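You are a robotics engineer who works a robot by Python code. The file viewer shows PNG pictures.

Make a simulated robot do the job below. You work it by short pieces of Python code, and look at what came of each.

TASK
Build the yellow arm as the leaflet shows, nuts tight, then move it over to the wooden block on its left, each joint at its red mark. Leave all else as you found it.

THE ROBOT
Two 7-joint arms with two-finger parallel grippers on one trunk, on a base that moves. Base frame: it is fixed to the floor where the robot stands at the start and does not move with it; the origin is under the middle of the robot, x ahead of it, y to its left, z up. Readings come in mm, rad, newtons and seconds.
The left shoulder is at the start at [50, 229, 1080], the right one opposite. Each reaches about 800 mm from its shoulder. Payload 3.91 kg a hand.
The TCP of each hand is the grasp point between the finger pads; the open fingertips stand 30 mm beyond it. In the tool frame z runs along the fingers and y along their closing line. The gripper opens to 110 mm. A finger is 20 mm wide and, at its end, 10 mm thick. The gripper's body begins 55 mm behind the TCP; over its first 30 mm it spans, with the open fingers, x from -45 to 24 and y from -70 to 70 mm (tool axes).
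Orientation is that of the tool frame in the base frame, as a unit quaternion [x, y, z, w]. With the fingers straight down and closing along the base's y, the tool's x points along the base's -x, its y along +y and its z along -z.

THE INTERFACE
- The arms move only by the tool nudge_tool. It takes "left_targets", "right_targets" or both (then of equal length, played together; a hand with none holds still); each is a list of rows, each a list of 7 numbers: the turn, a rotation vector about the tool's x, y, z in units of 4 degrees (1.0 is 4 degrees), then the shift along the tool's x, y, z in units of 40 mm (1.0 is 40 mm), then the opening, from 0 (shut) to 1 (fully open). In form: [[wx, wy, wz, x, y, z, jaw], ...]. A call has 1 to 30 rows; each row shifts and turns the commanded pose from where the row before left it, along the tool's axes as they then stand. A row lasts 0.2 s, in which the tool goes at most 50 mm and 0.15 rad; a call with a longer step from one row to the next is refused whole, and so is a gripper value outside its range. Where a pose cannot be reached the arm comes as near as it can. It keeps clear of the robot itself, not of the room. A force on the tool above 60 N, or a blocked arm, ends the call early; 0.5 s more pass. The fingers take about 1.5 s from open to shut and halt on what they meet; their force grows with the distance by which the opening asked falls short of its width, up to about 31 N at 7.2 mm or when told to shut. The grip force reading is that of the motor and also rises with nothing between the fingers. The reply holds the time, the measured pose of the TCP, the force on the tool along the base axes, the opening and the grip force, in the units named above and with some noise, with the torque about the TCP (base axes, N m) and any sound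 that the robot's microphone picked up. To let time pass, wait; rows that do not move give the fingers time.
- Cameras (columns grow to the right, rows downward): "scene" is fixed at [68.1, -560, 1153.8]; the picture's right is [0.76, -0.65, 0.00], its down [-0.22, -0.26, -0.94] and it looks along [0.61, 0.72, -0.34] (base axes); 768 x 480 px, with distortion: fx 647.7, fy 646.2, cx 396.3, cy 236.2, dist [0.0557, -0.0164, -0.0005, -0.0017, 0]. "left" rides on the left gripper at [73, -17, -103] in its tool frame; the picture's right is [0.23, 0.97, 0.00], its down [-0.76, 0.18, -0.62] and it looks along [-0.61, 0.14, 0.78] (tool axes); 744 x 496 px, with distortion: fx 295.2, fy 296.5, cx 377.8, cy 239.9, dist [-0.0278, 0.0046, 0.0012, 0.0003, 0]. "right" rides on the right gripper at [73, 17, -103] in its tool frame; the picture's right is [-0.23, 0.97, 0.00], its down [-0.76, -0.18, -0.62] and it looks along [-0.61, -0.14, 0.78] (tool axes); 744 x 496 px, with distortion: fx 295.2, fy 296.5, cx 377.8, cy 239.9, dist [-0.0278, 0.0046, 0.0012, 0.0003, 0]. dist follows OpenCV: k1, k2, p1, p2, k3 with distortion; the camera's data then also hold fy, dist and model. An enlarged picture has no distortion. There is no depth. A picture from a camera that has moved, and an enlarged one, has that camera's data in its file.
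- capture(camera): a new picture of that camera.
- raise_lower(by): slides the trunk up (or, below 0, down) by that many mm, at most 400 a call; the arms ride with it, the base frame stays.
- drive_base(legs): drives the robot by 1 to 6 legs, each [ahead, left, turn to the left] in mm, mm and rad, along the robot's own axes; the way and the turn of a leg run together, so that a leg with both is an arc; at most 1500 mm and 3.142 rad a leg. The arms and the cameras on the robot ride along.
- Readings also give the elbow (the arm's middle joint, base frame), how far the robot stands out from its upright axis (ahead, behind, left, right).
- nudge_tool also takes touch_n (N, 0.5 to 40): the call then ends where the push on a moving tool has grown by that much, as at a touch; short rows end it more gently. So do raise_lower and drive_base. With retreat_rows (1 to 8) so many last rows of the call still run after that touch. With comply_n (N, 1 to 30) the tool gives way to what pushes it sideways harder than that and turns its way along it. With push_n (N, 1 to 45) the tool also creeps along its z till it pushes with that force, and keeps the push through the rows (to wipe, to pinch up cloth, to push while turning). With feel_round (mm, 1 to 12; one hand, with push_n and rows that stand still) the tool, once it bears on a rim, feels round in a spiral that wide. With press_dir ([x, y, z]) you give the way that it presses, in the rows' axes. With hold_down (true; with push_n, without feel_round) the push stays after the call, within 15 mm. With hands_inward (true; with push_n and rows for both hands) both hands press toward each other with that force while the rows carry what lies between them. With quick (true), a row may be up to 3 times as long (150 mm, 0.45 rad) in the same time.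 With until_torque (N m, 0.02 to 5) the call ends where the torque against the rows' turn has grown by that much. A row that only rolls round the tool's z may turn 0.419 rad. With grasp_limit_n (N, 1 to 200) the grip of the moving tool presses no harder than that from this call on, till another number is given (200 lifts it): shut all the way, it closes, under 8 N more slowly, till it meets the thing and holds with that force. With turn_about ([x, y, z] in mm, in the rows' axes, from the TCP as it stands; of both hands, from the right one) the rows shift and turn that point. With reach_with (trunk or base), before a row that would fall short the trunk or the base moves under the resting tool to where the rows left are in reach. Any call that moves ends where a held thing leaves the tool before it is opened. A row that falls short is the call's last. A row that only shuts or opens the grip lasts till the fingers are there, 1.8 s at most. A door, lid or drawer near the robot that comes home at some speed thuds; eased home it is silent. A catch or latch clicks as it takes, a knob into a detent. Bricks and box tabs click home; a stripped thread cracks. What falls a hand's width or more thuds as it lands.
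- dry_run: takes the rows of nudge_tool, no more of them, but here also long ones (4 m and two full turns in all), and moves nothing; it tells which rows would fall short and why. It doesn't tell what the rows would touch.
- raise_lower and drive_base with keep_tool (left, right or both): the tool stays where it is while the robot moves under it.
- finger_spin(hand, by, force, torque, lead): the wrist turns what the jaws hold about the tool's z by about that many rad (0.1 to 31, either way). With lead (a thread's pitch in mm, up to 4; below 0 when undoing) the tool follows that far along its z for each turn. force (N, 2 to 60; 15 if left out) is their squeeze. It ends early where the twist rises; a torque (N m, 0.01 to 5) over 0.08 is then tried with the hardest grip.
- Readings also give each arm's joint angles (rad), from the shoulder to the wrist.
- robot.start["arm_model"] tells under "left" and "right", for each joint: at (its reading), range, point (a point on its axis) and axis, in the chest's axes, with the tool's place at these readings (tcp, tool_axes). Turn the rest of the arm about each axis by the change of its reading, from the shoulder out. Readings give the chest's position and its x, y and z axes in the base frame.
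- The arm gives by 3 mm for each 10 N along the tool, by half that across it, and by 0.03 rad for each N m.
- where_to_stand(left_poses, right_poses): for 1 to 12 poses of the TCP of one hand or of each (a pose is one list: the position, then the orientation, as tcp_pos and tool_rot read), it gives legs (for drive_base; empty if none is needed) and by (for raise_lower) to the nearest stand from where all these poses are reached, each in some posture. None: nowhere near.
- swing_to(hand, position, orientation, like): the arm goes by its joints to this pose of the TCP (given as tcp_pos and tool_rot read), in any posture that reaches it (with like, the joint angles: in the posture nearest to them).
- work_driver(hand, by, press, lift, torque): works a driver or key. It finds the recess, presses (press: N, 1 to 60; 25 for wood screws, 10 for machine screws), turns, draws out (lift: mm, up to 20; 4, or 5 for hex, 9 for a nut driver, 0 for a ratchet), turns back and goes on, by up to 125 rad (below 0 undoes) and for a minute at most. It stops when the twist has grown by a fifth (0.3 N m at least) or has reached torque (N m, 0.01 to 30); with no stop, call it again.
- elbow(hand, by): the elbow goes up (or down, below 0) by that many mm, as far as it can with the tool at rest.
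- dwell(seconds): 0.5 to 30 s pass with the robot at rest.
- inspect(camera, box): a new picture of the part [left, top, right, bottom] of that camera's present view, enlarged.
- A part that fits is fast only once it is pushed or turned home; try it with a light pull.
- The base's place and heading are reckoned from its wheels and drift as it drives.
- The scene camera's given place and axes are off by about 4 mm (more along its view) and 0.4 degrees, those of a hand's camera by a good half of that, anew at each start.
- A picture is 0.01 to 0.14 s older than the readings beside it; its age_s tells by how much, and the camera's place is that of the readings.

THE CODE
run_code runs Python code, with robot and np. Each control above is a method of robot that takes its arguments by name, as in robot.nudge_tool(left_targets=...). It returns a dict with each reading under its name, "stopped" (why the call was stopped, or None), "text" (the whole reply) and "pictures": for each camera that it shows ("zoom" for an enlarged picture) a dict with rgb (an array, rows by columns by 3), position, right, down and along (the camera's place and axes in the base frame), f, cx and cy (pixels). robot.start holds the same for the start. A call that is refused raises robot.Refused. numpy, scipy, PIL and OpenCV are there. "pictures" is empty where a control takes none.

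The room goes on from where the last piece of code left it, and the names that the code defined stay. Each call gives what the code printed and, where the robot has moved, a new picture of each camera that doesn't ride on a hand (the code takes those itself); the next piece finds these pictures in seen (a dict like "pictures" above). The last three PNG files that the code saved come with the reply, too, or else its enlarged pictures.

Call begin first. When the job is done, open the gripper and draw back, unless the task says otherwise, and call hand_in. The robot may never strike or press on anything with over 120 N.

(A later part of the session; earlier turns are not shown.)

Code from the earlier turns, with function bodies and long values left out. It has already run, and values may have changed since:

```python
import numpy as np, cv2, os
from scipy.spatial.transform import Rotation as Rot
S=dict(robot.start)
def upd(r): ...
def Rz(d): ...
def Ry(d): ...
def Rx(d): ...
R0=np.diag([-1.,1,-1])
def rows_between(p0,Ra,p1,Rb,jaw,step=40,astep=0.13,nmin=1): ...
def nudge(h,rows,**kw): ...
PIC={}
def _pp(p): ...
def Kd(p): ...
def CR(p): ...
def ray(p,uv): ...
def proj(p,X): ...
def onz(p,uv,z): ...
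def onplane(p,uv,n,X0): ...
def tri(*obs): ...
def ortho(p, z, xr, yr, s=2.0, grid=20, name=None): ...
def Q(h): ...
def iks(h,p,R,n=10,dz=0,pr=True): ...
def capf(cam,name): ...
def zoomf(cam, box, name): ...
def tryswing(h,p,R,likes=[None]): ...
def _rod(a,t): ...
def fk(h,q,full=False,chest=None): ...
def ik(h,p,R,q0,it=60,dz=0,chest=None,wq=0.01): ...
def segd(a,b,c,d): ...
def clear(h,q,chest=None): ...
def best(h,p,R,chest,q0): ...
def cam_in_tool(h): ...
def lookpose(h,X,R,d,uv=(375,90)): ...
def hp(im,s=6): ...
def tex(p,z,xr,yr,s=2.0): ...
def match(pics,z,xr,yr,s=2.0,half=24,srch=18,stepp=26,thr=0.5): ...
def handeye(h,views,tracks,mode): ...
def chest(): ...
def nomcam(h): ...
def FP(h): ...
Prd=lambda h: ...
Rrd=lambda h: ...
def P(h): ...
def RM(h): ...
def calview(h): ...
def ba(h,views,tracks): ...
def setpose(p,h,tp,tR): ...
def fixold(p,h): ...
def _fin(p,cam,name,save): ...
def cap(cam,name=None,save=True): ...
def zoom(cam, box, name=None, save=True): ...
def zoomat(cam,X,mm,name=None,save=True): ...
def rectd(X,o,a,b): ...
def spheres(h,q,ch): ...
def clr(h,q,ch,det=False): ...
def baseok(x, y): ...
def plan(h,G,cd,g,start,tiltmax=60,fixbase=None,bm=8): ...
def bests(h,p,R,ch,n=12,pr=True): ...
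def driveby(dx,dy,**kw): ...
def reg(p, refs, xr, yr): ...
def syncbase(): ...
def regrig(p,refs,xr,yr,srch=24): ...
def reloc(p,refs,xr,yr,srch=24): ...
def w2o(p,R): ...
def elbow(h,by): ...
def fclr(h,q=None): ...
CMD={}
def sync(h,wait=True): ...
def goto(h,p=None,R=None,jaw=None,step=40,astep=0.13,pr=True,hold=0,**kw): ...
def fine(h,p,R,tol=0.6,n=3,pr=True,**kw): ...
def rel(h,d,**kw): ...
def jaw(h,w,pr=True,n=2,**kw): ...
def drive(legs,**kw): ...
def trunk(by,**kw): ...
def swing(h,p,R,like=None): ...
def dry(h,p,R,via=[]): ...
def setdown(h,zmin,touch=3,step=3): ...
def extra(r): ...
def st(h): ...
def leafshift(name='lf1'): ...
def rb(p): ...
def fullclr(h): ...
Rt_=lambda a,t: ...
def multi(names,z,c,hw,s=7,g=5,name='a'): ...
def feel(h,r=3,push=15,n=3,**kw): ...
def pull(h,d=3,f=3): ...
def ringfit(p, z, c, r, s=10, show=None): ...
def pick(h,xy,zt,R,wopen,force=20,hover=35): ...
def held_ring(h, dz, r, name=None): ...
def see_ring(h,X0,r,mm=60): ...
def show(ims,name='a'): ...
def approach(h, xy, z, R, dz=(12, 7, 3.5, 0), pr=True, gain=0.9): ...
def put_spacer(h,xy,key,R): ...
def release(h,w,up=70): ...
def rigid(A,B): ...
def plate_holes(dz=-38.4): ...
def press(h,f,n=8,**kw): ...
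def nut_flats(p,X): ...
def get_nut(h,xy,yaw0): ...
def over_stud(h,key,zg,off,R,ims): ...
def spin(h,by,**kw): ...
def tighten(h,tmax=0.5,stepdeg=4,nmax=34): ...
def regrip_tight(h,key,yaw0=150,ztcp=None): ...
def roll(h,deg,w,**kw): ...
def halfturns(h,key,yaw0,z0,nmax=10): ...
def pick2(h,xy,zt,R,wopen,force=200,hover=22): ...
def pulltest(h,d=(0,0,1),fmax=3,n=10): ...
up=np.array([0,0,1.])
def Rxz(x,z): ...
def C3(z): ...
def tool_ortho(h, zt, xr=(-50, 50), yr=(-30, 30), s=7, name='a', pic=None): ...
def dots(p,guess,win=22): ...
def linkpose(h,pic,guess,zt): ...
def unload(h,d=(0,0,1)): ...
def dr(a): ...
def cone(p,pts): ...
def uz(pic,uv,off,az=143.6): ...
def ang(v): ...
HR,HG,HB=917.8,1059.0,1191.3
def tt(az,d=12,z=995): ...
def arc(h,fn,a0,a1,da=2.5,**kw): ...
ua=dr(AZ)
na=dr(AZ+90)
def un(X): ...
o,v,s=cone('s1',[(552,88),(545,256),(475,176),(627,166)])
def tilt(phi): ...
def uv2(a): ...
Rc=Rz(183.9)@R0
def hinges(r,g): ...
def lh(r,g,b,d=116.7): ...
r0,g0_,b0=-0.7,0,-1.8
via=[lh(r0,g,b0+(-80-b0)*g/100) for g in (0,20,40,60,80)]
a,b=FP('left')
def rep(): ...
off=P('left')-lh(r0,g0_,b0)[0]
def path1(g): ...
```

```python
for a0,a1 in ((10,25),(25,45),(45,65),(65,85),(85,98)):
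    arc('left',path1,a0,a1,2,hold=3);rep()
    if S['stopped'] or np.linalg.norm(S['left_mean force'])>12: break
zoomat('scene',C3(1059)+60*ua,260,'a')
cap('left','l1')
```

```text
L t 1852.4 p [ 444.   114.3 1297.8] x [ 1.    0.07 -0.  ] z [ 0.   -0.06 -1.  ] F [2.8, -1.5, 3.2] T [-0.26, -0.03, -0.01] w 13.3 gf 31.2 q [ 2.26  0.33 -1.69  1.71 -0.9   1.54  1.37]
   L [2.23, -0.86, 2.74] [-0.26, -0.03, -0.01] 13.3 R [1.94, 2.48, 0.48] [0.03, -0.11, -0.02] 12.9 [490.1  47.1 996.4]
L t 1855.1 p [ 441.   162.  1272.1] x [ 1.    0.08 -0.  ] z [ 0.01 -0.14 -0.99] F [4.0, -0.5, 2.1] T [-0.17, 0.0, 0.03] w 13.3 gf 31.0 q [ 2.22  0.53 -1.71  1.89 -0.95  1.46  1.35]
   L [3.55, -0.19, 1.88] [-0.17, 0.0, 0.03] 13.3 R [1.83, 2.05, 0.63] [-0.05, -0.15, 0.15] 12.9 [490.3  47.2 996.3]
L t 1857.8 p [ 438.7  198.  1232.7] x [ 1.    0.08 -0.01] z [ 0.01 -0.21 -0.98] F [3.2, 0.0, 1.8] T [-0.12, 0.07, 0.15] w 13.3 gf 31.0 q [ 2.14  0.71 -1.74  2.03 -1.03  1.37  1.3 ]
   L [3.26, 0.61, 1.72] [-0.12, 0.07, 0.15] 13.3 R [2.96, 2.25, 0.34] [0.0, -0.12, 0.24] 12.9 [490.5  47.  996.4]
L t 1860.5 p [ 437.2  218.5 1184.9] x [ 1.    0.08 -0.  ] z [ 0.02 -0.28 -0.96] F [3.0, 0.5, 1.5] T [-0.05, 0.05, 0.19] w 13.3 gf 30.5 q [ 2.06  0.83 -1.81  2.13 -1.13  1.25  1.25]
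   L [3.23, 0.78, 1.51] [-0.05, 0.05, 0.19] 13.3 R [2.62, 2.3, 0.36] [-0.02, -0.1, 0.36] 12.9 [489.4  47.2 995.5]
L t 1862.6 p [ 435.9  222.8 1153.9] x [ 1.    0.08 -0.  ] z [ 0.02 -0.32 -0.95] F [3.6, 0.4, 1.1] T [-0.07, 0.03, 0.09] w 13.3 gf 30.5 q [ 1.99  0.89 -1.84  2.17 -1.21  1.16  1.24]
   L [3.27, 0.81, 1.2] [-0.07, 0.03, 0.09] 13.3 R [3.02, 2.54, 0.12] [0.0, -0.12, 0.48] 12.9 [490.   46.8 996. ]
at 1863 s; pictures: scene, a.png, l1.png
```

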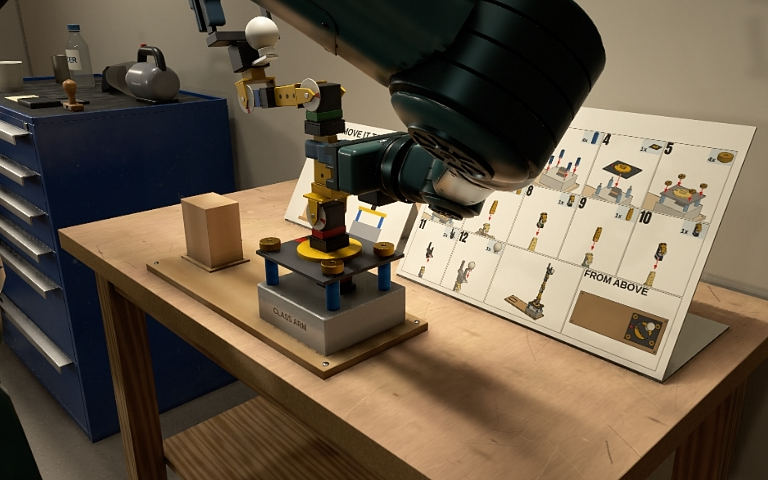

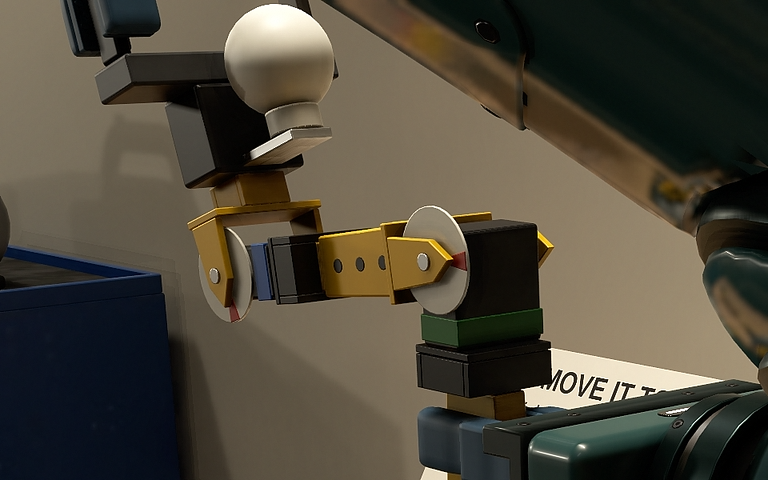

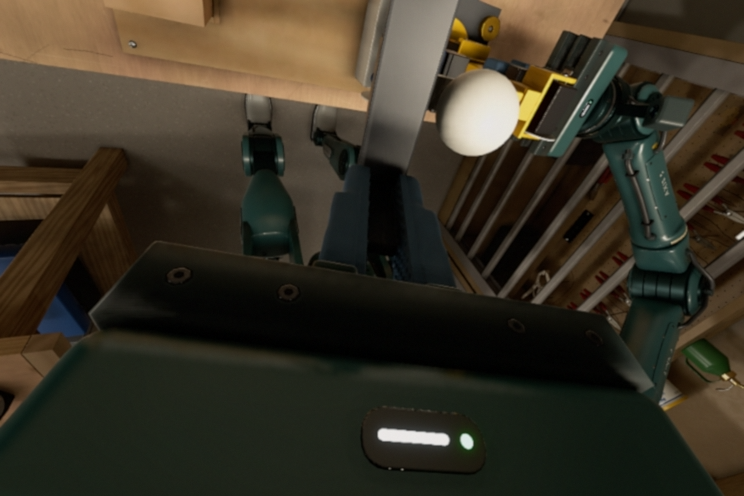

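```python
p,R=lh(r0,99.5,-81)
goto('left',p-na*1.5,R,step=2,hold=3);rep()
zoomat('scene',C3(1059)+60*ua,260,'a')
jaw('left',45)
a,b=FP('left')
goto('left',a-b[:,2]*70,step=10);rep()
zoomat('scene',C3(1059)+60*ua,260,'b')
```

```text
L t 1863.9 p [ 436.7  220.5 1150.7] x [ 1.    0.07 -0.01] z [ 0.02 -0.31 -0.95] F [1.7, 0.3, 1.0] T [-0.07, 0.2, -0.02] w 13.3 gf 31.0 q [ 1.99  0.86 -1.85  2.17 -1.22  1.16  1.25]
   L [2.01, 0.2, 1.22] [-0.07, 0.2, -0.02] 13.3 R [2.73, 2.71, 0.36] [0.01, -0.06, 0.4] 12.9 [490.5  46.8 995.7]
L t 1864.9 p [ 437.4  220.7 1150.8] x [ 1.    0.07 -0.01] z [ 0.02 -0.31 -0.95] F [0.1, 0.5, 0.2] T [0.0, 0.0, 0.01] w 45.4 gf 0.0 q [ 1.99  0.86 -1.85  2.17 -1.22  1.16  1.24]
L t 1866.9 p [ 434.   243.1 1217.8] x [ 1.    0.08 -0.01] z [ 0.02 -0.31 -0.95] F [-0.2, 0.6, 0.3] T [0.02, -0.01, -0.02] w 45.4 gf 0.0 q [ 2.11  0.93 -1.76  2.12 -1.05  1.33  1.18]
   L [0.81, 0.06, 0.24] [0.02, -0.01, -0.02] 45.4 R [3.0, 2.48, -0.17] [0.01, -0.04, 0.08] 12.9 [490.6  46.5 994.5]
at 1867 s; pictures: scene, a.png, b.png
```

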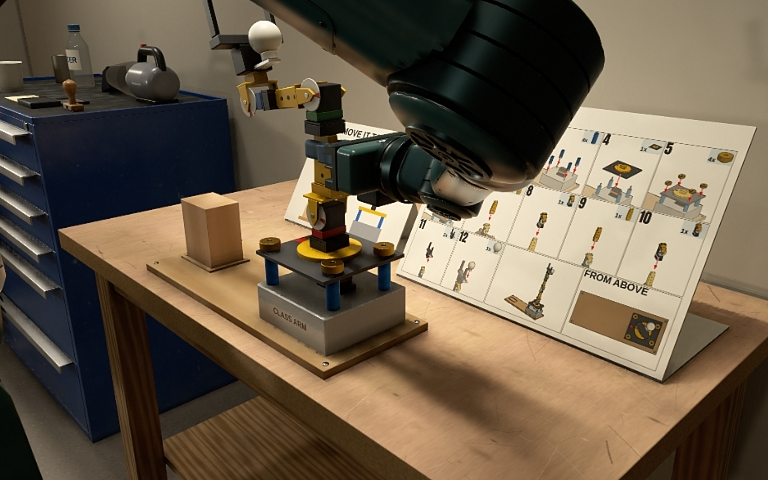

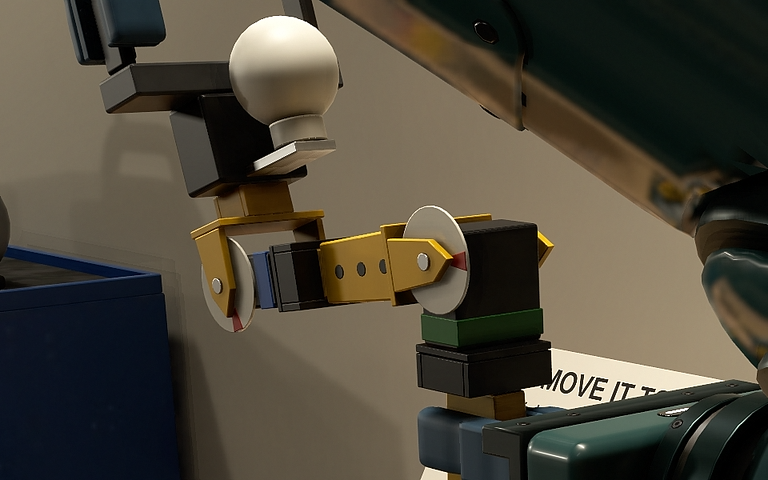

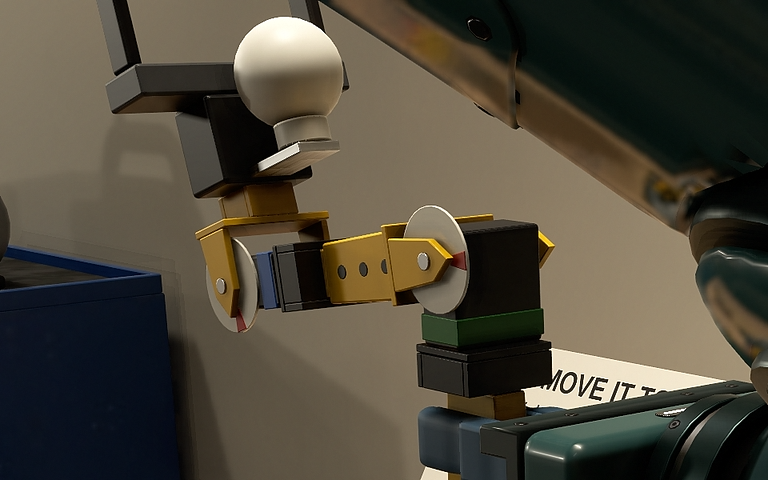

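```python
goto('left',[400,420,1200],Rc,step=25,pr=False)
goto('left',[380,425,1010],Rc,step=25)
pR0,RR0=CMD['right'];print(pR0,P('right'))
def path2(r):
    T=tilt(r-0.0);H=C3(HR);return H+T@(pR0-H),T@RR0
dry('right',*path2(75),via=[path2(25),path2(50)])
for a0,a1 in ((0,10),(10,28),(28,45)):
    arc('right',path2,a0,a1,2,hold=3);rep()
    if S['stopped'] or np.linalg.norm(S['right_mean force'])>14: break
cap('left','l1')
```

```text
L t 1871.1 p [ 375.4  424.1 1007.7] x [ 1.    0.07 -0.  ] z [-0.   -0.01 -1.  ] F [-0.4, -0.8, 0.0] T [0.05, 0.03, 0.0] w 45.4 gf 0.0 q [ 1.77  1.43 -2.09  2.29 -1.76  1.31  0.9 ]
[490.77  47.13 995.  ] [490.4   47.58 993.46]
6 every row is in reach
R t 1872.7 p [489.6  58.9 993.8] x [-0.01  0.16  0.99] z [-0.06  0.98 -0.16] F [0.7, -1.8, 1.6] T [0.26, 0.04, 0.0] w 12.9 gf 31.2 q [ 0.91  0.84 -1.51  1.68 -0.29  0.66 -1.96]
   L [0.09, -0.08, -0.14] [0.0, 0.01, 0.04] 45.4 R [2.11, -1.32, 0.69] [0.26, 0.04, 0.0] 12.9 [489.6  58.9 993.8]
R t 1875.2 p [488.3  84.1 990.5] x [-0.03  0.46  0.89] z [-0.06  0.88 -0.46] F [-1.0, -1.5, 2.5] T [0.18, -0.17, 0.01] w 12.9 gf 30.5 q [ 1.3   0.76 -1.88  1.8  -0.57  0.4  -1.53]
   L [0.12, -0.06, 0.53] [-0.03, -0.03, -0.02] 45.4 R [-1.24, -2.36, 1.86] [0.18, -0.17, 0.01] 12.9 [488.3  84.1 990.5]
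R t 1877.7 p [486.8 104.4 979.4] x [-0.04  0.7   0.71] z [-0.04  0.71 -0.7 ] F [-1.4, -3.7, 2.9] T [-0.01, -0.17, 0.0] w 12.9 gf 31.0 q [ 1.71  0.48 -2.3   1.84 -0.66  0.21 -1.13]
   L [-0.09, -0.06, 0.24] [0.0, 0.0, -0.01] 45.4 R [-0.26, -3.06, 1.77] [-0.01, -0.17, 0.0] 12.9 [486.8 104.4 979.4]
at 1878 s; pictures: scene, l1.png
```

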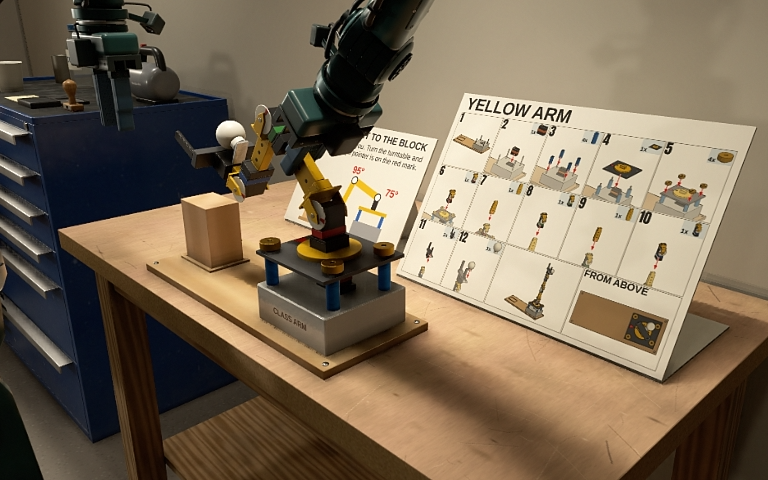

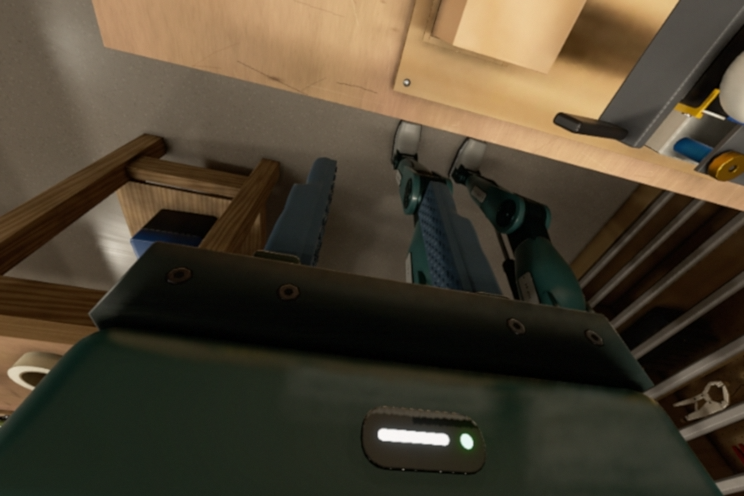

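```python
Ro=Rc@Ry(50)
Xo=np.array([473,305,880.])
p=lookpose('left',Xo,Ro,260,(375,110));print(p)
dry('left',p,Ro,via=[([345,400,1020],Ro)])
goto('left',[345,400,1020],Ro,step=20,astep=0.08)
goto('left',p,Ro,step=15,touch_n=4)
cap('left','l1')
zoomat('left',Xo,260,'s1')
```

```text
[354.58 291.03 968.64]
5 left hand would fall short: row 2, 3, 4, 5 (row 2: joint 4 at its end (1 is at the shoulder); short by 14.0 mm and 0.262 rad; the last pose is in reach with the trunk moved by -400.0 mm; with reach_with the robot looks for a place from which the rows are in reach)
L t 1878.9 p [ 366.2  415.8 1012. ] x [0.95 0.07 0.3 ] z [ 0.3   0.02 -0.95] F [0.6, -1.0, 0.1] T [-0.01, -0.02, -0.03] w 45.4 gf 0.1 q [ 1.71  1.6  -2.11  2.51 -2.17  1.17  1.05] left hand out of reach, approached as far as the arm can: row 5 (row 5: joint 4 at its end (1 is at the shoulder); short by 5.0 mm and 0.07 rad)
L t 1879.6 p [ 367.7  415.3 1010.4] x [0.95 0.07 0.3 ] z [ 0.3   0.02 -0.95] F [-0.4, 0.8, 0.4] T [0.02, 0.0, -0.02] w 45.4 gf 0.1 q [ 1.71  1.59 -2.11  2.5  -2.18  1.17  1.06] left hand out of reach, approached as far as the arm can: row 1 (row 1: joint 4 at its end (1 is at the shoulder); short by 13.0 mm and 0.052 rad)
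at 1880 s; pictures: scene, l1.png, s1.png
```

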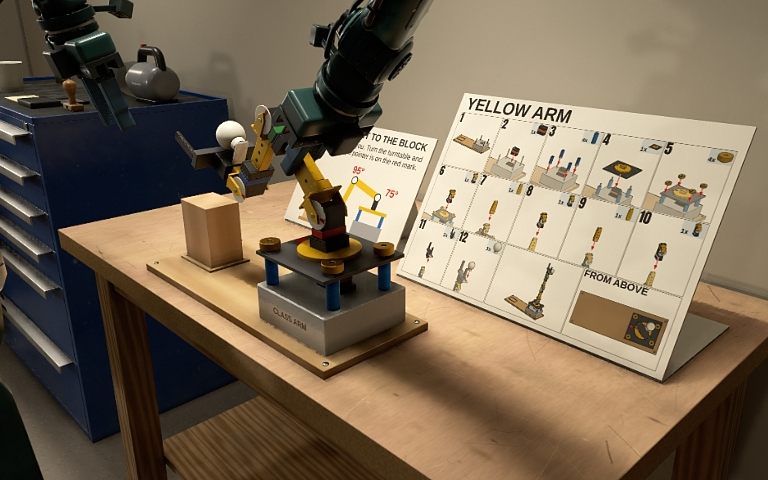

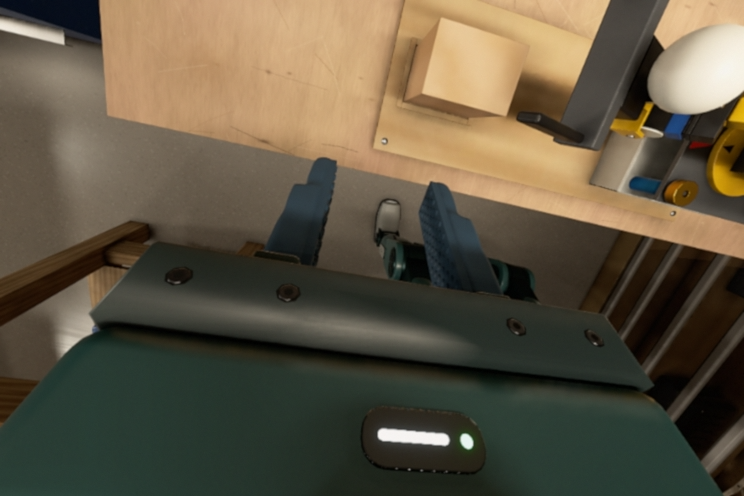

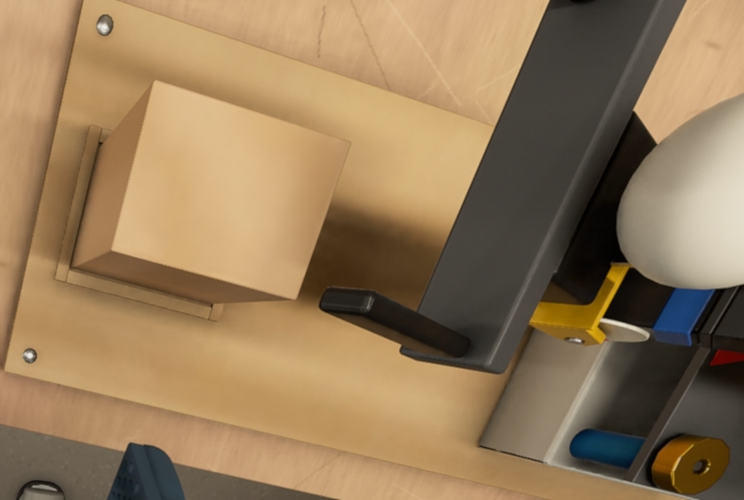

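```python
sync('left')
goto('left',[420,400,1075],Rc,step=20,astep=0.08,pr=False)
fine('left',[470,335,1070],Rc,step=15)
zoomat('left',Xo+[0,0,30],230,'s2')
cap('left','l1')
```

```text
L t 1885.3 p [ 469.8  335.2 1069.6] x [ 1.    0.06 -0.  ] z [-0.  0. -1.] F [-0.1, 0.6, -0.8] T [-0.01, 0.02, -0.02] w 45.4 gf 0.1 q [ 1.82  0.97 -1.93  2.05 -1.51  1.38  1.05]
at 1885 s; pictures: scene, s2.png, l1.png
```

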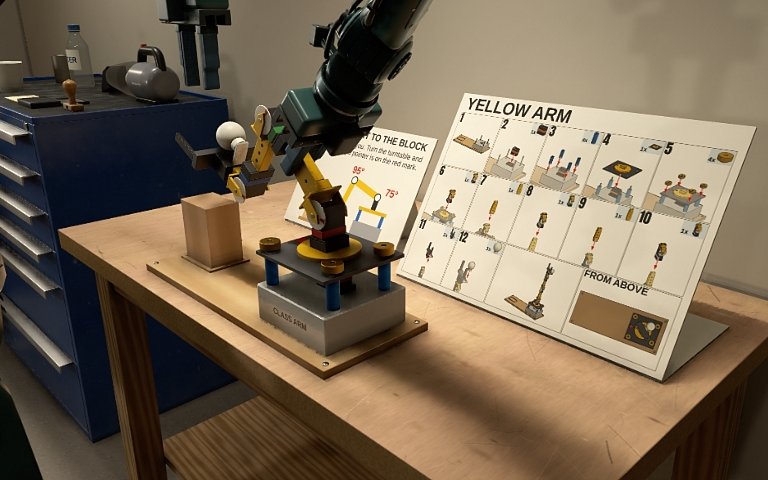

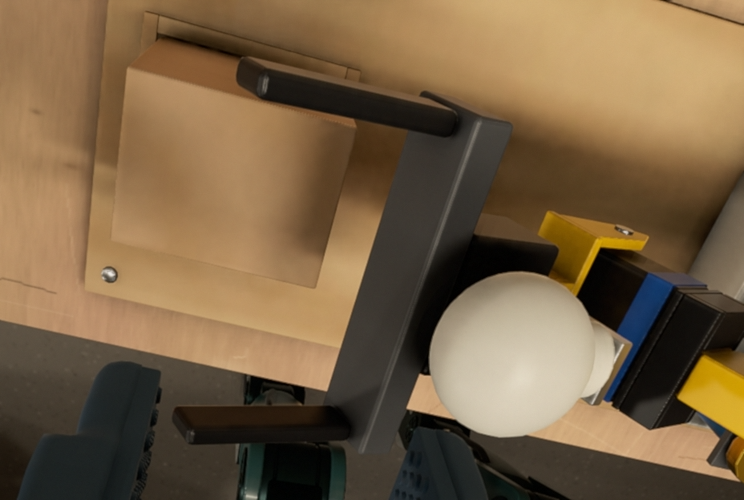

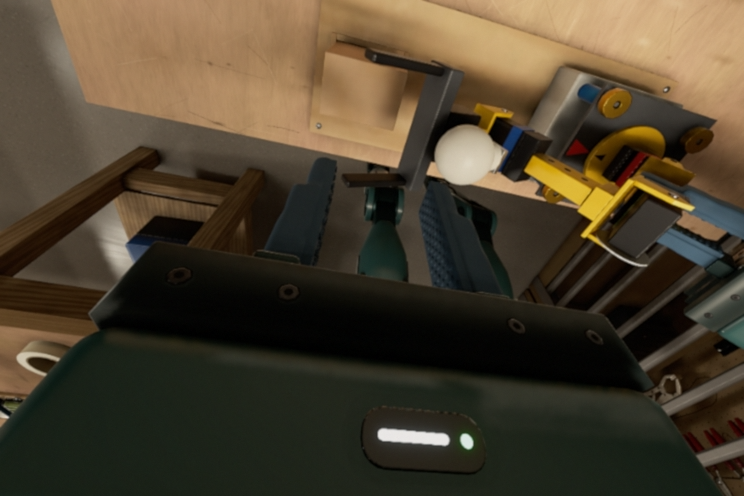

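```python
def rad(X): u=un(X);return u,np.hypot(u[0],u[2]-HR).round(1),np.degrees(np.arctan2(u[2]-HR,u[0])).round(1)
for nm,o1,o2 in [('tip top outer',(365,311),(191,444)),('tip top inner',(373,292),(196,427)),('tip bot inner',(326,290),(176,407)),('bar top front',(489,367),(361,451)),('bar top back',(503,373),(391,452)),('block near -x',(296,299),(316,287)),('block near +x',(351,141),(356,123))]:
    X,e=tri(('s1',o1),('s2',o2));print(nm,rad(X),e.round(1))
print('bar lower front near',rad(onplane('s1',(400,351),na,C3(0)+46*na)))
print('bar lower front far',rad(onplane('s2',(420,93),na,C3(0)-46*na)))
c1=cone('s2',[(525,271),(503,437),(429,355),(594,350)]);print('ball',rad(c1[0]+c1[1]*20/c1[2]))
print('far tip',rad(onz('s2',(258,100),968)))
```

```text
tip top outer (array([292.3,  40.6, 978.5]), np.float64(298.5), np.float64(11.7)) [0.1 0.1]
tip top inner (array([291.6,  36.1, 977.2]), np.float64(297.6), np.float64(11.5)) [0.3 0.3]
tip bot inner (array([297.8,  36.7, 967.3]), np.float64(301.9), np.float64(9.4)) [0.5 0.5]
bar top front (array([241.4,  42.8, 959.7]), np.float64(245.0), np.float64(9.8)) [0.7 0.7]
bar top back (array([231.6,  43.1, 954.6]), np.float64(234.5), np.float64(9.0)) [0. 0.]
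block near -x (array([255.9,  27.4, 866.7]), np.float64(261.0), np.float64(-11.3)) [0.1 0.1]
block near +x (array([256.2, -27.6, 865.7]), np.float64(261.4), np.float64(-11.5)) [0.2 0.2]
bar lower front near (array([274.2,  46. , 970. ]), np.float64(279.1), np.float64(10.8))
bar lower front far (array([248.5, -46. , 921.2]), np.float64(248.5), np.float64(0.8))
ball (array([217.9,  -2.2, 979. ]), np.float64(226.3), np.float64(15.7))
far tip (array([291.4, -41.3, 968. ]), np.float64(295.7), np.float64(9.8))
at 1885 s; pictures: none, as the robot has not moved
```

```python
for a0,a1 in ((45,56),(56,66),(66,75.7)):
    arc('right',path2,a0,a1,1.5,hold=3);rep()
    if a1==66: zoomat('left',Xo,200,'s1')
    if S['stopped'] or np.linalg.norm(S['right_mean force'])>10 or 'heard' in S['text']: break
zoomat('left',Xo+[0,-20,-20],230,'s2')
zoomat('scene',C3(880)+150*ua,400,'a')
```

```text
R t 1887.5 p [486.2 115.6 971.2] x [-0.05  0.83  0.56] z [-0.03  0.56 -0.83] F [0.6, -2.8, 1.6] T [0.02, -0.21, 0.02] w 12.9 gf 31.7 q [ 1.88  0.23 -2.48  1.82 -0.62  0.17 -0.95]
   L [0.21, 0.29, -0.15] [-0.01, -0.02, 0.0] 45.4 R [0.19, -2.58, 2.1] [0.02, -0.21, 0.02] 12.9 [486.2 115.6 971.2]
R t 1889.6 p [485.8 124.4 961.8] x [-0.06  0.91  0.41] z [-0.02  0.41 -0.91] F [1.5, -1.5, 2.4] T [-0.09, -0.14, 0.04] w 12.9 gf 31.1 q [ 1.96  0.02 -2.56  1.77 -0.64  0.21 -0.75]
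   L [0.12, 0.24, 0.2] [-0.01, 0.01, 0.0] 45.4 R [0.05, -2.48, 2.71] [-0.09, -0.14, 0.04] 12.9 [485.8 124.4 961.8]
R t 1891.7 p [484.8 131.  949.6] x [-0.06  0.97  0.25] z [-0.01  0.25 -0.97] F [1.9, -3.1, 2.1] T [0.06, -0.15, 0.09] w 12.9 gf 31.1 q [ 1.97 -0.12 -2.57  1.69 -0.81  0.34 -0.49]
   L [0.0, -0.35, 0.06] [0.01, 0.0, -0.01] 45.4 R [2.3, -3.66, 1.76] [0.06, -0.15, 0.09] 12.9 [484.8 131.  949.6]
at 1892 s; pictures: scene, s1.png, s2.png, a.png
```

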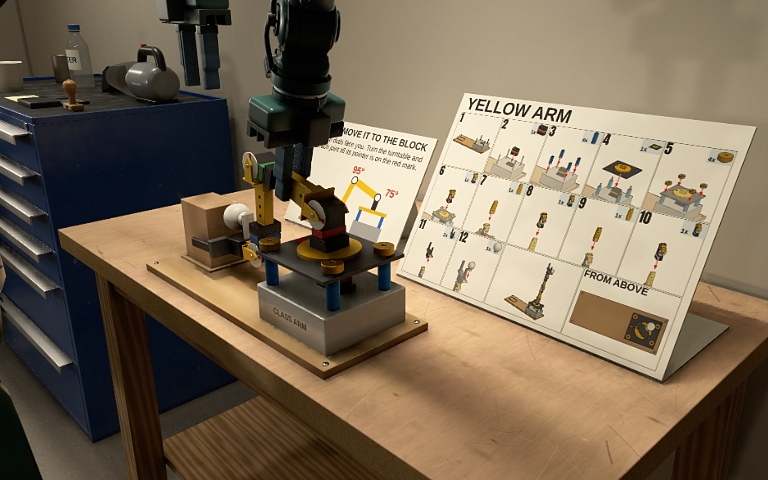

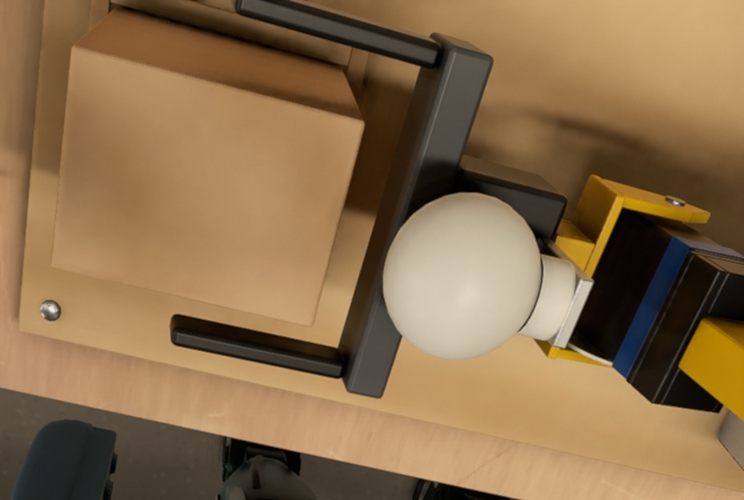

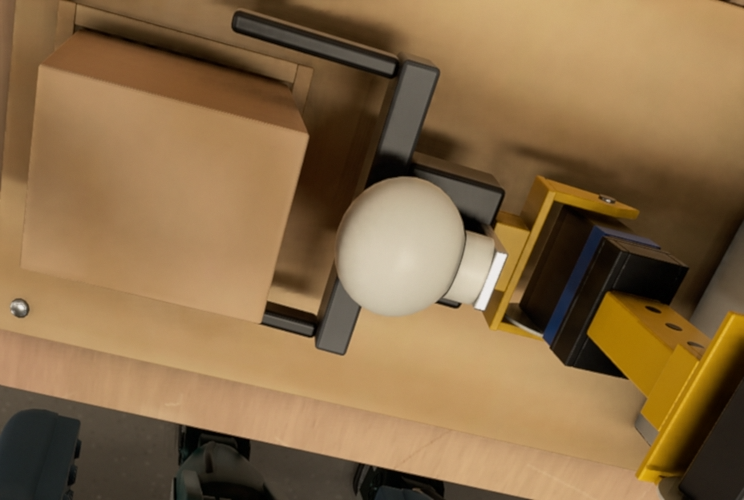

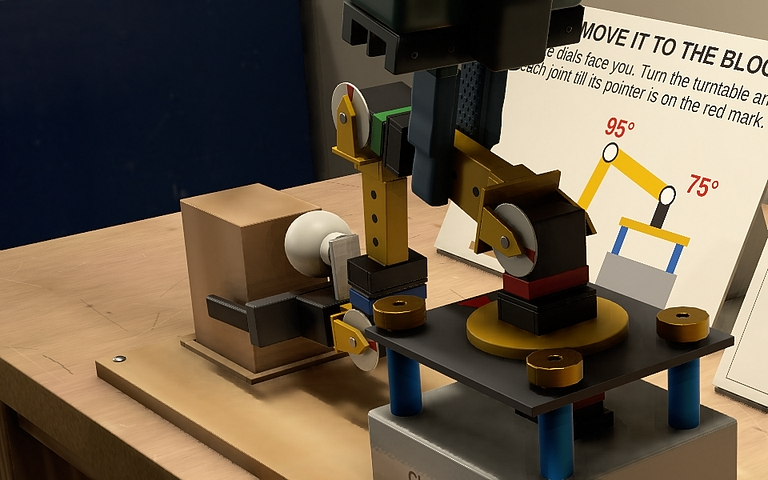

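```python
c1=cone('s2',[(402,176),(398,316),(336,248),(465,245)]);print('ball',un(c1[0]+c1[1]*20/c1[2]))
zoomat('scene',C3(890)+80*ua,230,'s3')
zoomat('left',C3(900)+110*ua,260,'s4')
zoomat('scene',C3(HR)+20*na,70,'s5')
```

```text
ball [218.5  -1.7 858.7]
at 1892 s; pictures: s3.png, s4.png, s5.png
```

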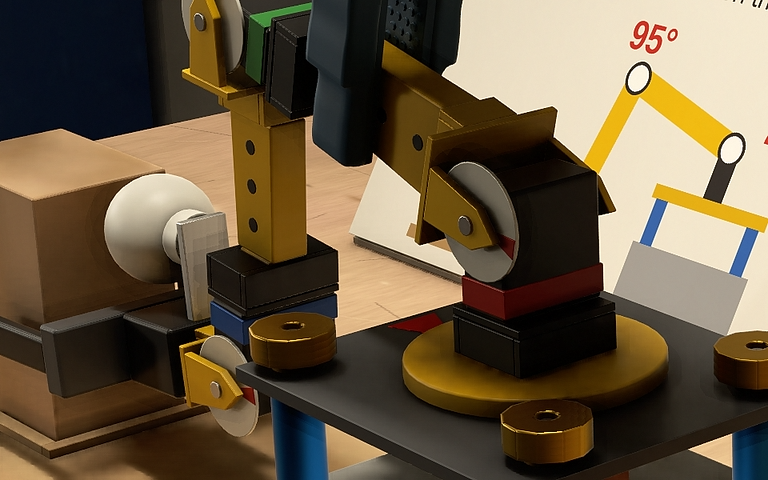

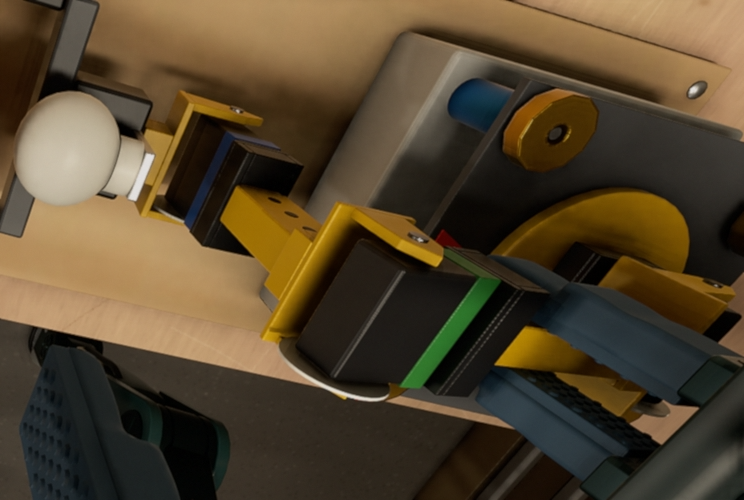

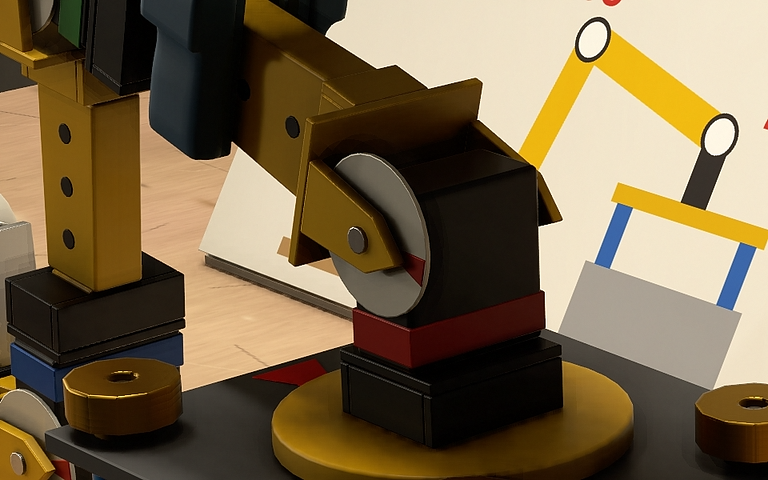

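```python
pts={}
for nm,uv in [('r',(464,226)),('g',(199,20)),('b',(215,390))]:
    pts[nm]=un(onplane('s3',uv,na,C3(0)+23*na));print(nm,pts[nm])
def angs(r,g,b):
    a1=np.degrees(np.arctan2(g[0]-r[0],g[2]-r[2]));a2=np.degrees(np.arctan2(b[0]-g[0],b[2]-g[2]));print('red',a1.round(1),'green',(a2-a1).round(1),'lens',np.hypot(g[0]-r[0],g[2]-r[2]).round(1),np.hypot(b[0]-g[0],b[2]-g[2]).round(1));return a1,a2
angs(pts['r'],pts['g'],pts['b'])
for nm,uv,z in [('r',(714,283),917.8),('g',(419,237),954),('b',(237,110),823)]:
    print(nm,un(onz('s4',uv,z)))
```

```text
r [  6.1  23.  917.6]
g [143.   23.  955.2]
b [151.5  23.  825.6]
red 74.6 green 101.6 lens 142.0 129.9
r [ -1.3 -23.2 917.8]
g [134.5 -22.4 954. ]
b [146.5 -24.4 823. ]
at 1892 s; pictures: none, as the robot has not moved
```

```python
Rk=Rz(273.75)@R0
Xball=C3(858.7)+218.5*ua-1.7*na;print(Xball)
pk=Xball+[0,0,19]
dry('left',pk,Rk,via=[(np.array([474,330,1060]),Rk),(np.array([pk[0],pk[1]+15,1000]),Rk)])
goto('left',[474,335,1060],Rk,step=20,astep=0.1,jaw=56/110)
goto('left',[pk[0],pk[1]+12,960],Rk,step=12,touch_n=3)
cap('left','l1');rep()
```

```text
[477.41 277.24 858.7 ]
7 every row is in reach
L t 1895.3 p [ 474.7  334.8 1065.9] x [-0.06  1.   -0.  ] z [-0. -0. -1.] F [0.9, 1.5, 0.2] T [0.04, -0.01, 0.03] w 56.0 gf 0.2 q [ 1.85  0.95 -1.98  2.03 -1.5   1.34  2.62]
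L t 1900.1 p [477.1 289.4 963.8] x [-0.06  1.    0.  ] z [-0.01 -0.   -1.  ] F [0.1, 0.3, 0.1] T [-0.03, 0.02, -0.03] w 56.0 gf 0.1 q [ 1.63  0.75 -2.05  1.93 -1.69  1.14  2.77]
   L [0.0, -0.35, 0.06] [-0.03, 0.02, -0.03] 56.0 R [2.3, -3.66, 1.76] [-0.1, -0.18, 0.13] 12.9 [484.5 130.9 952. ]
at 1900 s; pictures: scene, l1.png
```

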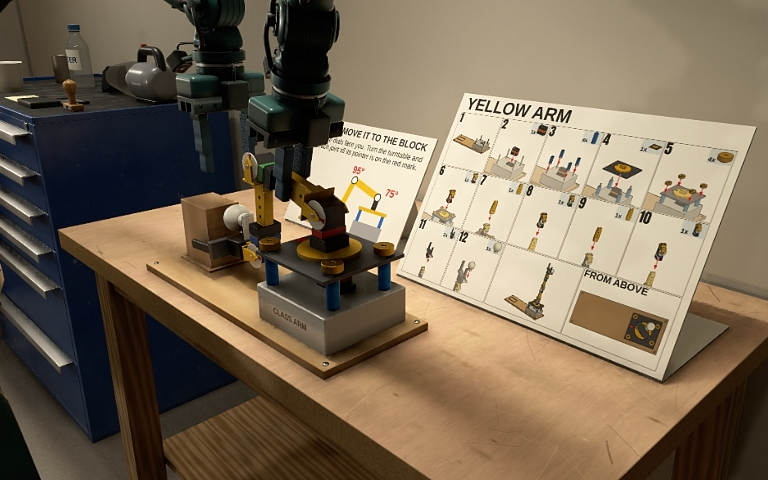

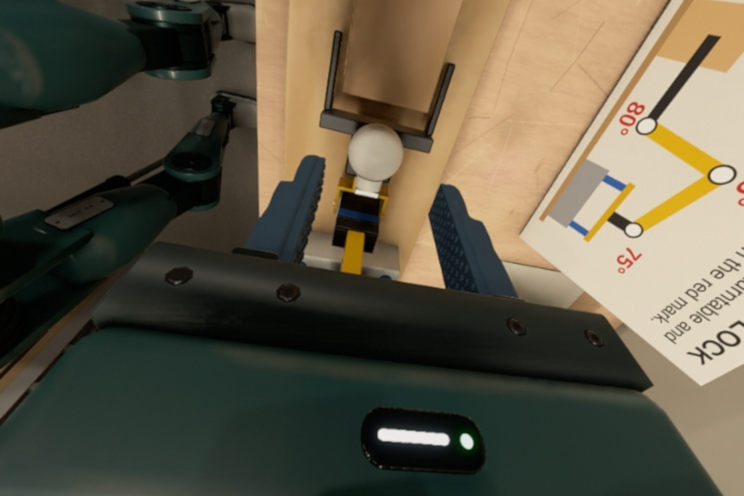

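```python
zoomat('left',Xball,110,'s1')
p=PIC['s1'];g=cv2.cvtColor(p['rgb'],cv2.COLOR_RGB2HSV)
print(proj('s1',Xball))
```

```text
[373.3  255.04]
at 1900 s; pictures: s1.png
```

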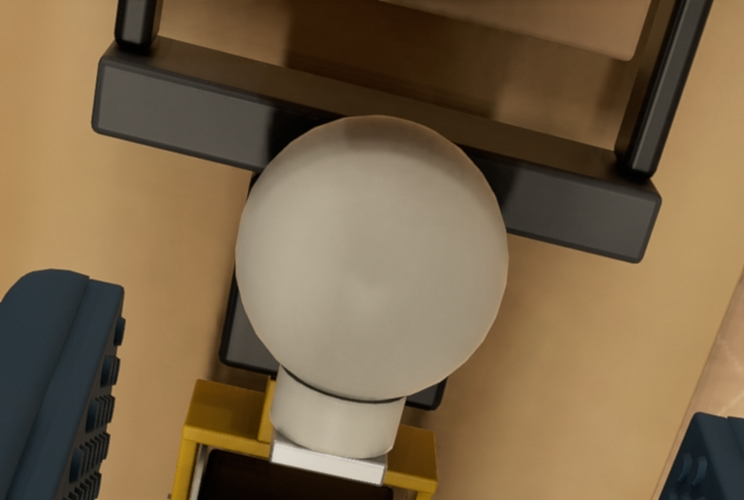

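```python
c1=cone('s1',[(374,114),(370,400),(235,257),(509,255)]);Xball=c1[0]+c1[1]*20/c1[2];print(un(Xball))
pk=Xball+[0,0,19]
goto('left',[pk[0],pk[1]+4,915],Rk,step=8,touch_n=2)
if not S['stopped']:
    goto('left',pk+[0,0,6],Rk,step=5,touch_n=2)
if not S['stopped']:
    fine('left',pk,Rk,step=3)
    zoomat('scene',C3(890)+150*ua,260,'a');rep()
```

```text
[219.1  -1.4 862.4]
L t 1902.3 p [475.8 281.4 912.8] x [-0.06  1.   -0.  ] z [-0.01 -0.   -1.  ] F [0.2, -0.2, 0.3] T [-0.03, 0.0, 0.0] w 56.0 gf 0.0 q [ 1.51  0.69 -2.08  1.85 -1.78  1.06  2.8 ]
L t 1904.0 p [476.5 278.3 890.3] x [-0.06  1.   -0.  ] z [-0.01 -0.   -1.  ] F [0.3, -0.1, -1.6] T [0.03, 0.0, -0.02] w 56.0 gf 0.1 q [ 1.45  0.65 -2.09  1.79 -1.82  1.02  2.81]
L t 1906.4 p [477.7 276.9 881.8] x [-0.06  1.    0.01] z [-0.    0.01 -1.  ] F [0.4, 0.4, -0.2] T [0.02, 0.07, -0.01] w 56.0 gf 0.0 q [ 1.43  0.64 -2.09  1.77 -1.84  1.01  2.81]
   L [0.0, -0.35, 0.06] [0.02, 0.07, -0.01] 56.0 R [2.3, -3.66, 1.76] [-0.16, -0.19, 0.15] 12.9 [483.7 130.9 950.2]
at 1906 s; pictures: scene, a.png
```

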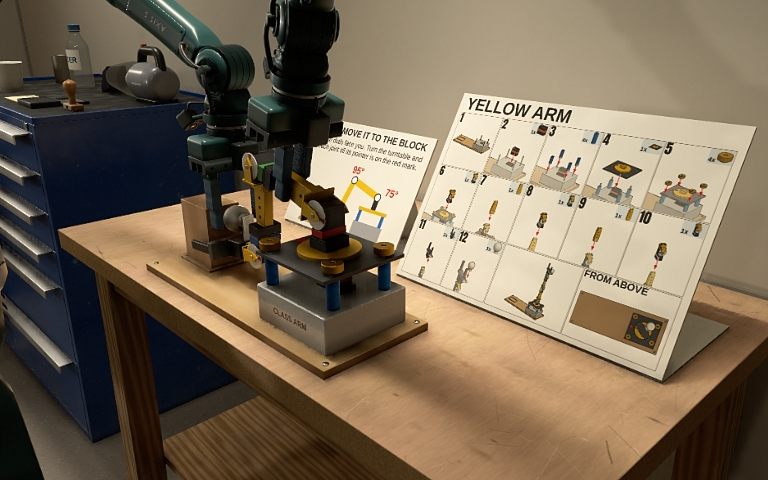

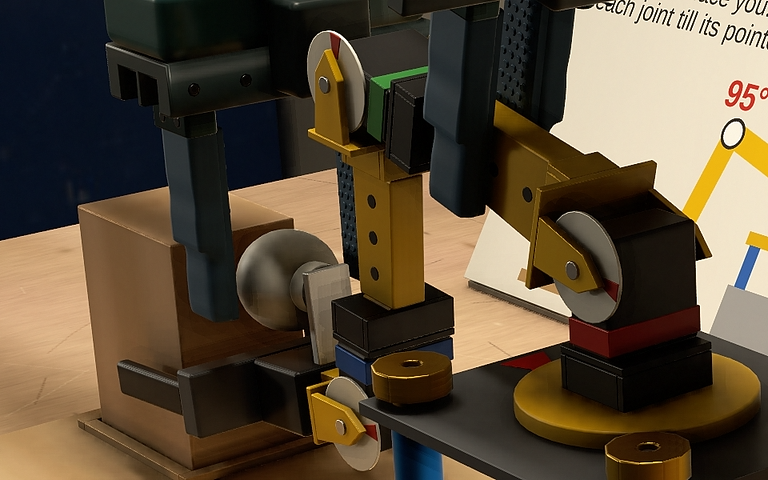

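```python
jaw('left',0,grasp_limit_n=15,n=4);rep()
a,b=FP('left');Xc=a+b@[0,0,20]
T=tilt(-3.5)
goto('left',Xc+9.3*ua+5.2*up+T@(a-Xc),T@b,step=1.5,astep=0.02,hold=3);rep()
jaw('left',56);rep()
zoomat('scene',C3(890)+80*ua,260,'s3')
```

```text
L t 1908.2 p [478.1 276.6 881.8] x [-0.06  1.    0.  ] z [ 0.  0. -1.] F [-0.7, 0.1, 0.5] T [0.01, 0.03, -0.01] w 38.5 gf 14.6 q [ 1.43  0.64 -2.09  1.77 -1.84  1.01  2.81]
   L [-0.33, 0.22, 0.0] [0.01, 0.03, -0.01] 38.5 R [2.71, -1.98, 0.06] [-0.18, -0.18, 0.07] 12.9 [483.9 131.3 950.3]
L t 1910.1 p [479.1 282.3 888. ] x [-0.06  1.    0.07] z [ 0.    0.07 -1.  ] F [-1.2, -1.8, -0.2] T [-0.11, 0.04, 0.01] w 38.5 gf 14.0 q [ 1.45  0.62 -2.1   1.77 -1.85  1.07  2.84]
   L [-1.12, -2.37, -1.21] [-0.11, 0.04, 0.01] 38.5 R [2.73, -1.86, 0.36] [-0.09, -0.19, -0.08] 12.9 [485.1 131.2 950.8]
L t 1911.1 p [478.7 284.5 887.5] x [-0.06  1.    0.07] z [-0.    0.07 -1.  ] F [-0.3, -0.3, 0.2] T [-0.01, 0.01, 0.0] w 56.6 gf 0.1 q [ 1.45  0.62 -2.1   1.77 -1.85  1.07  2.84]
   L [-0.36, -0.62, -0.06] [-0.01, 0.01, 0.0] 56.6 R [2.72, -2.02, 0.25] [-0.18, -0.2, 0.06] 12.9 [483.7 130.9 950.2]
at 1911 s; pictures: scene, s3.png
```

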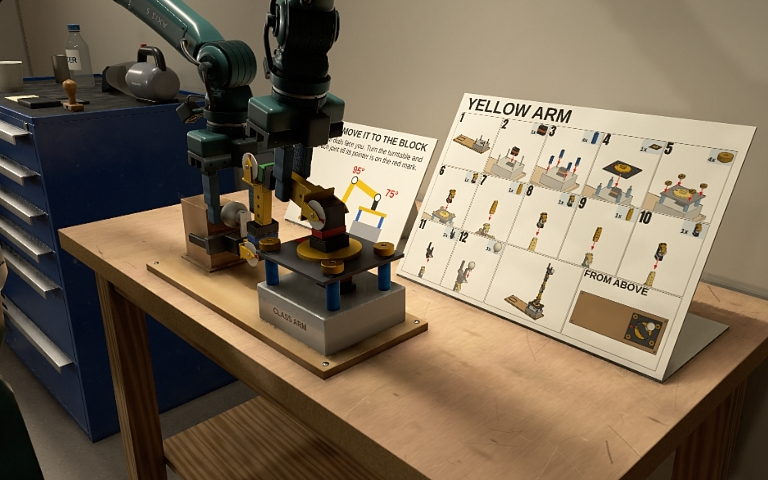

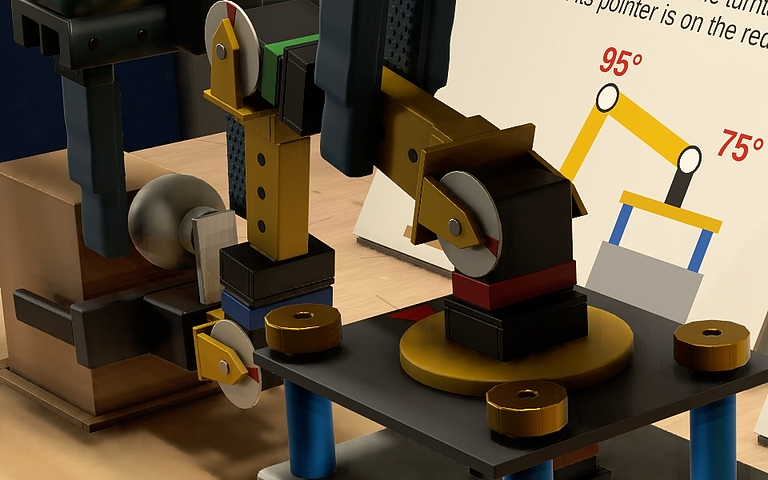

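```python
goto('left',P('left')+[0,4,85],step=8,touch_n=3)
zoomat('left',Xball+[0,8,5],130,'s1')
goto('left',[465,400,1060],Rk,step=20,pr=False)
jaw('right',50);a,b=FP('right')
goto('right',a-b[:,2]*70,step=8,touch_n=4)
zoomat('scene',C3(890)+80*ua,260,'s3')
```

```text
L t 1915.0 p [478.  286.6 974.2] x [-0.06  1.    0.07] z [-0.    0.07 -1.  ] F [0.8, 1.1, 0.5] T [0.01, 0.01, -0.03] w 56.6 gf 0.2 q [ 1.64  0.71 -2.05  1.93 -1.71  1.21  2.82]
R t 1918.1 p [483.2 131.8 952. ] x [-0.06  0.97  0.24] z [-0.02  0.24 -0.97] F [-0.8, -0.3, -0.1] T [-0.01, -0.03, -0.02] w 50.3 gf 0.1 q [ 1.95 -0.1  -2.56  1.69 -0.85  0.36 -0.45]
R t 1921.5 p [ 484.1  115.9 1022. ] x [-0.06  0.97  0.24] z [-0.02  0.24 -0.97] F [-0.3, 0.0, 0.2] T [0.0, 0.01, -0.02] w 50.3 gf 0.1 q [ 1.99  0.15 -2.31  1.8  -1.13  0.62 -0.28]
at 1922 s; pictures: scene, s1.png, s3.png
```

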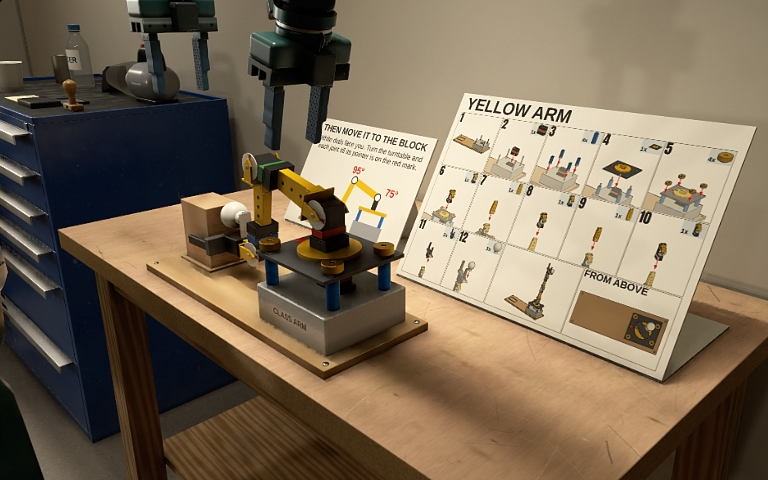

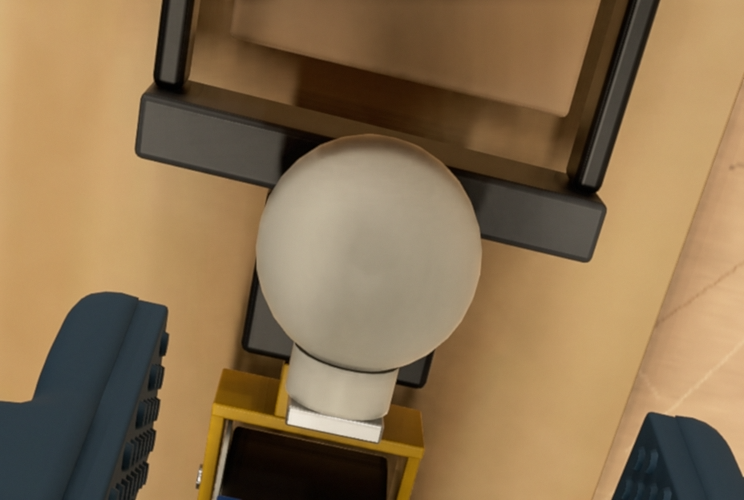

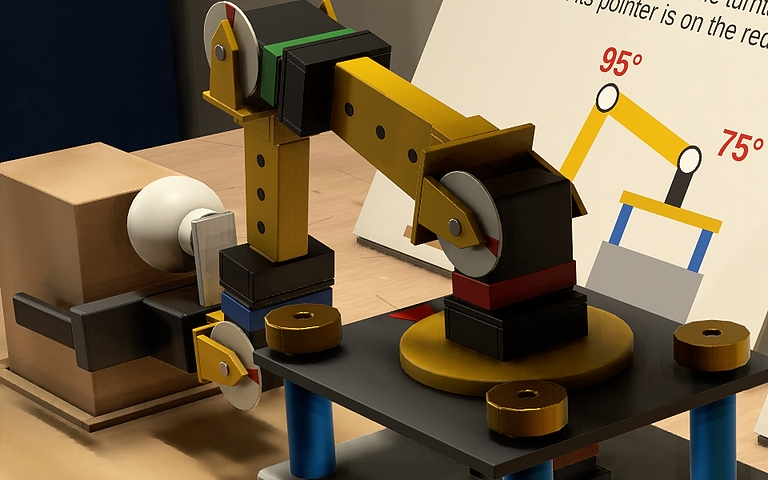

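```python
goto('right',[480,90,1060],Rz(-86)@R0,step=15,astep=0.08,pr=False)
Rv=Rz(3.75)@R0@Ry(10)
pv=np.array([375,130,1010.])
dry('right',pv,Rv,via=[(np.array([400,100,1050]),Rv)])
goto('right',[400,100,1050],Rv,step=20,astep=0.1,jaw=1.0)
goto('right',pv,Rv,step=15,hold=2)
cap('right','r1')
zoomat('right',C3(880)+130*ua+23*na,330,'s1')
```

```text
5 every row is in reach
R t 1926.5 p [ 400.1  101.2 1051.6] x [-0.98 -0.06  0.18] z [-0.18 -0.01 -0.98] F [-0.2, 0.0, 0.0] T [-0.01, -0.01, 0.03] w 109.7 gf 0.1 q [ 1.91  0.19 -2.05  1.93 -1.17  1.08 -1.64]
R t 1927.8 p [ 374.   130.9 1013.9] x [-0.98 -0.06  0.18] z [-0.18 -0.01 -0.98] F [-0.4, 0.3, -0.3] T [0.01, 0.02, 0.02] w 109.7 gf 0.0 q [ 1.85  0.06 -2.07  1.9  -1.23  1.02 -1.52]
at 1928 s; pictures: scene, r1.png, s1.png
```

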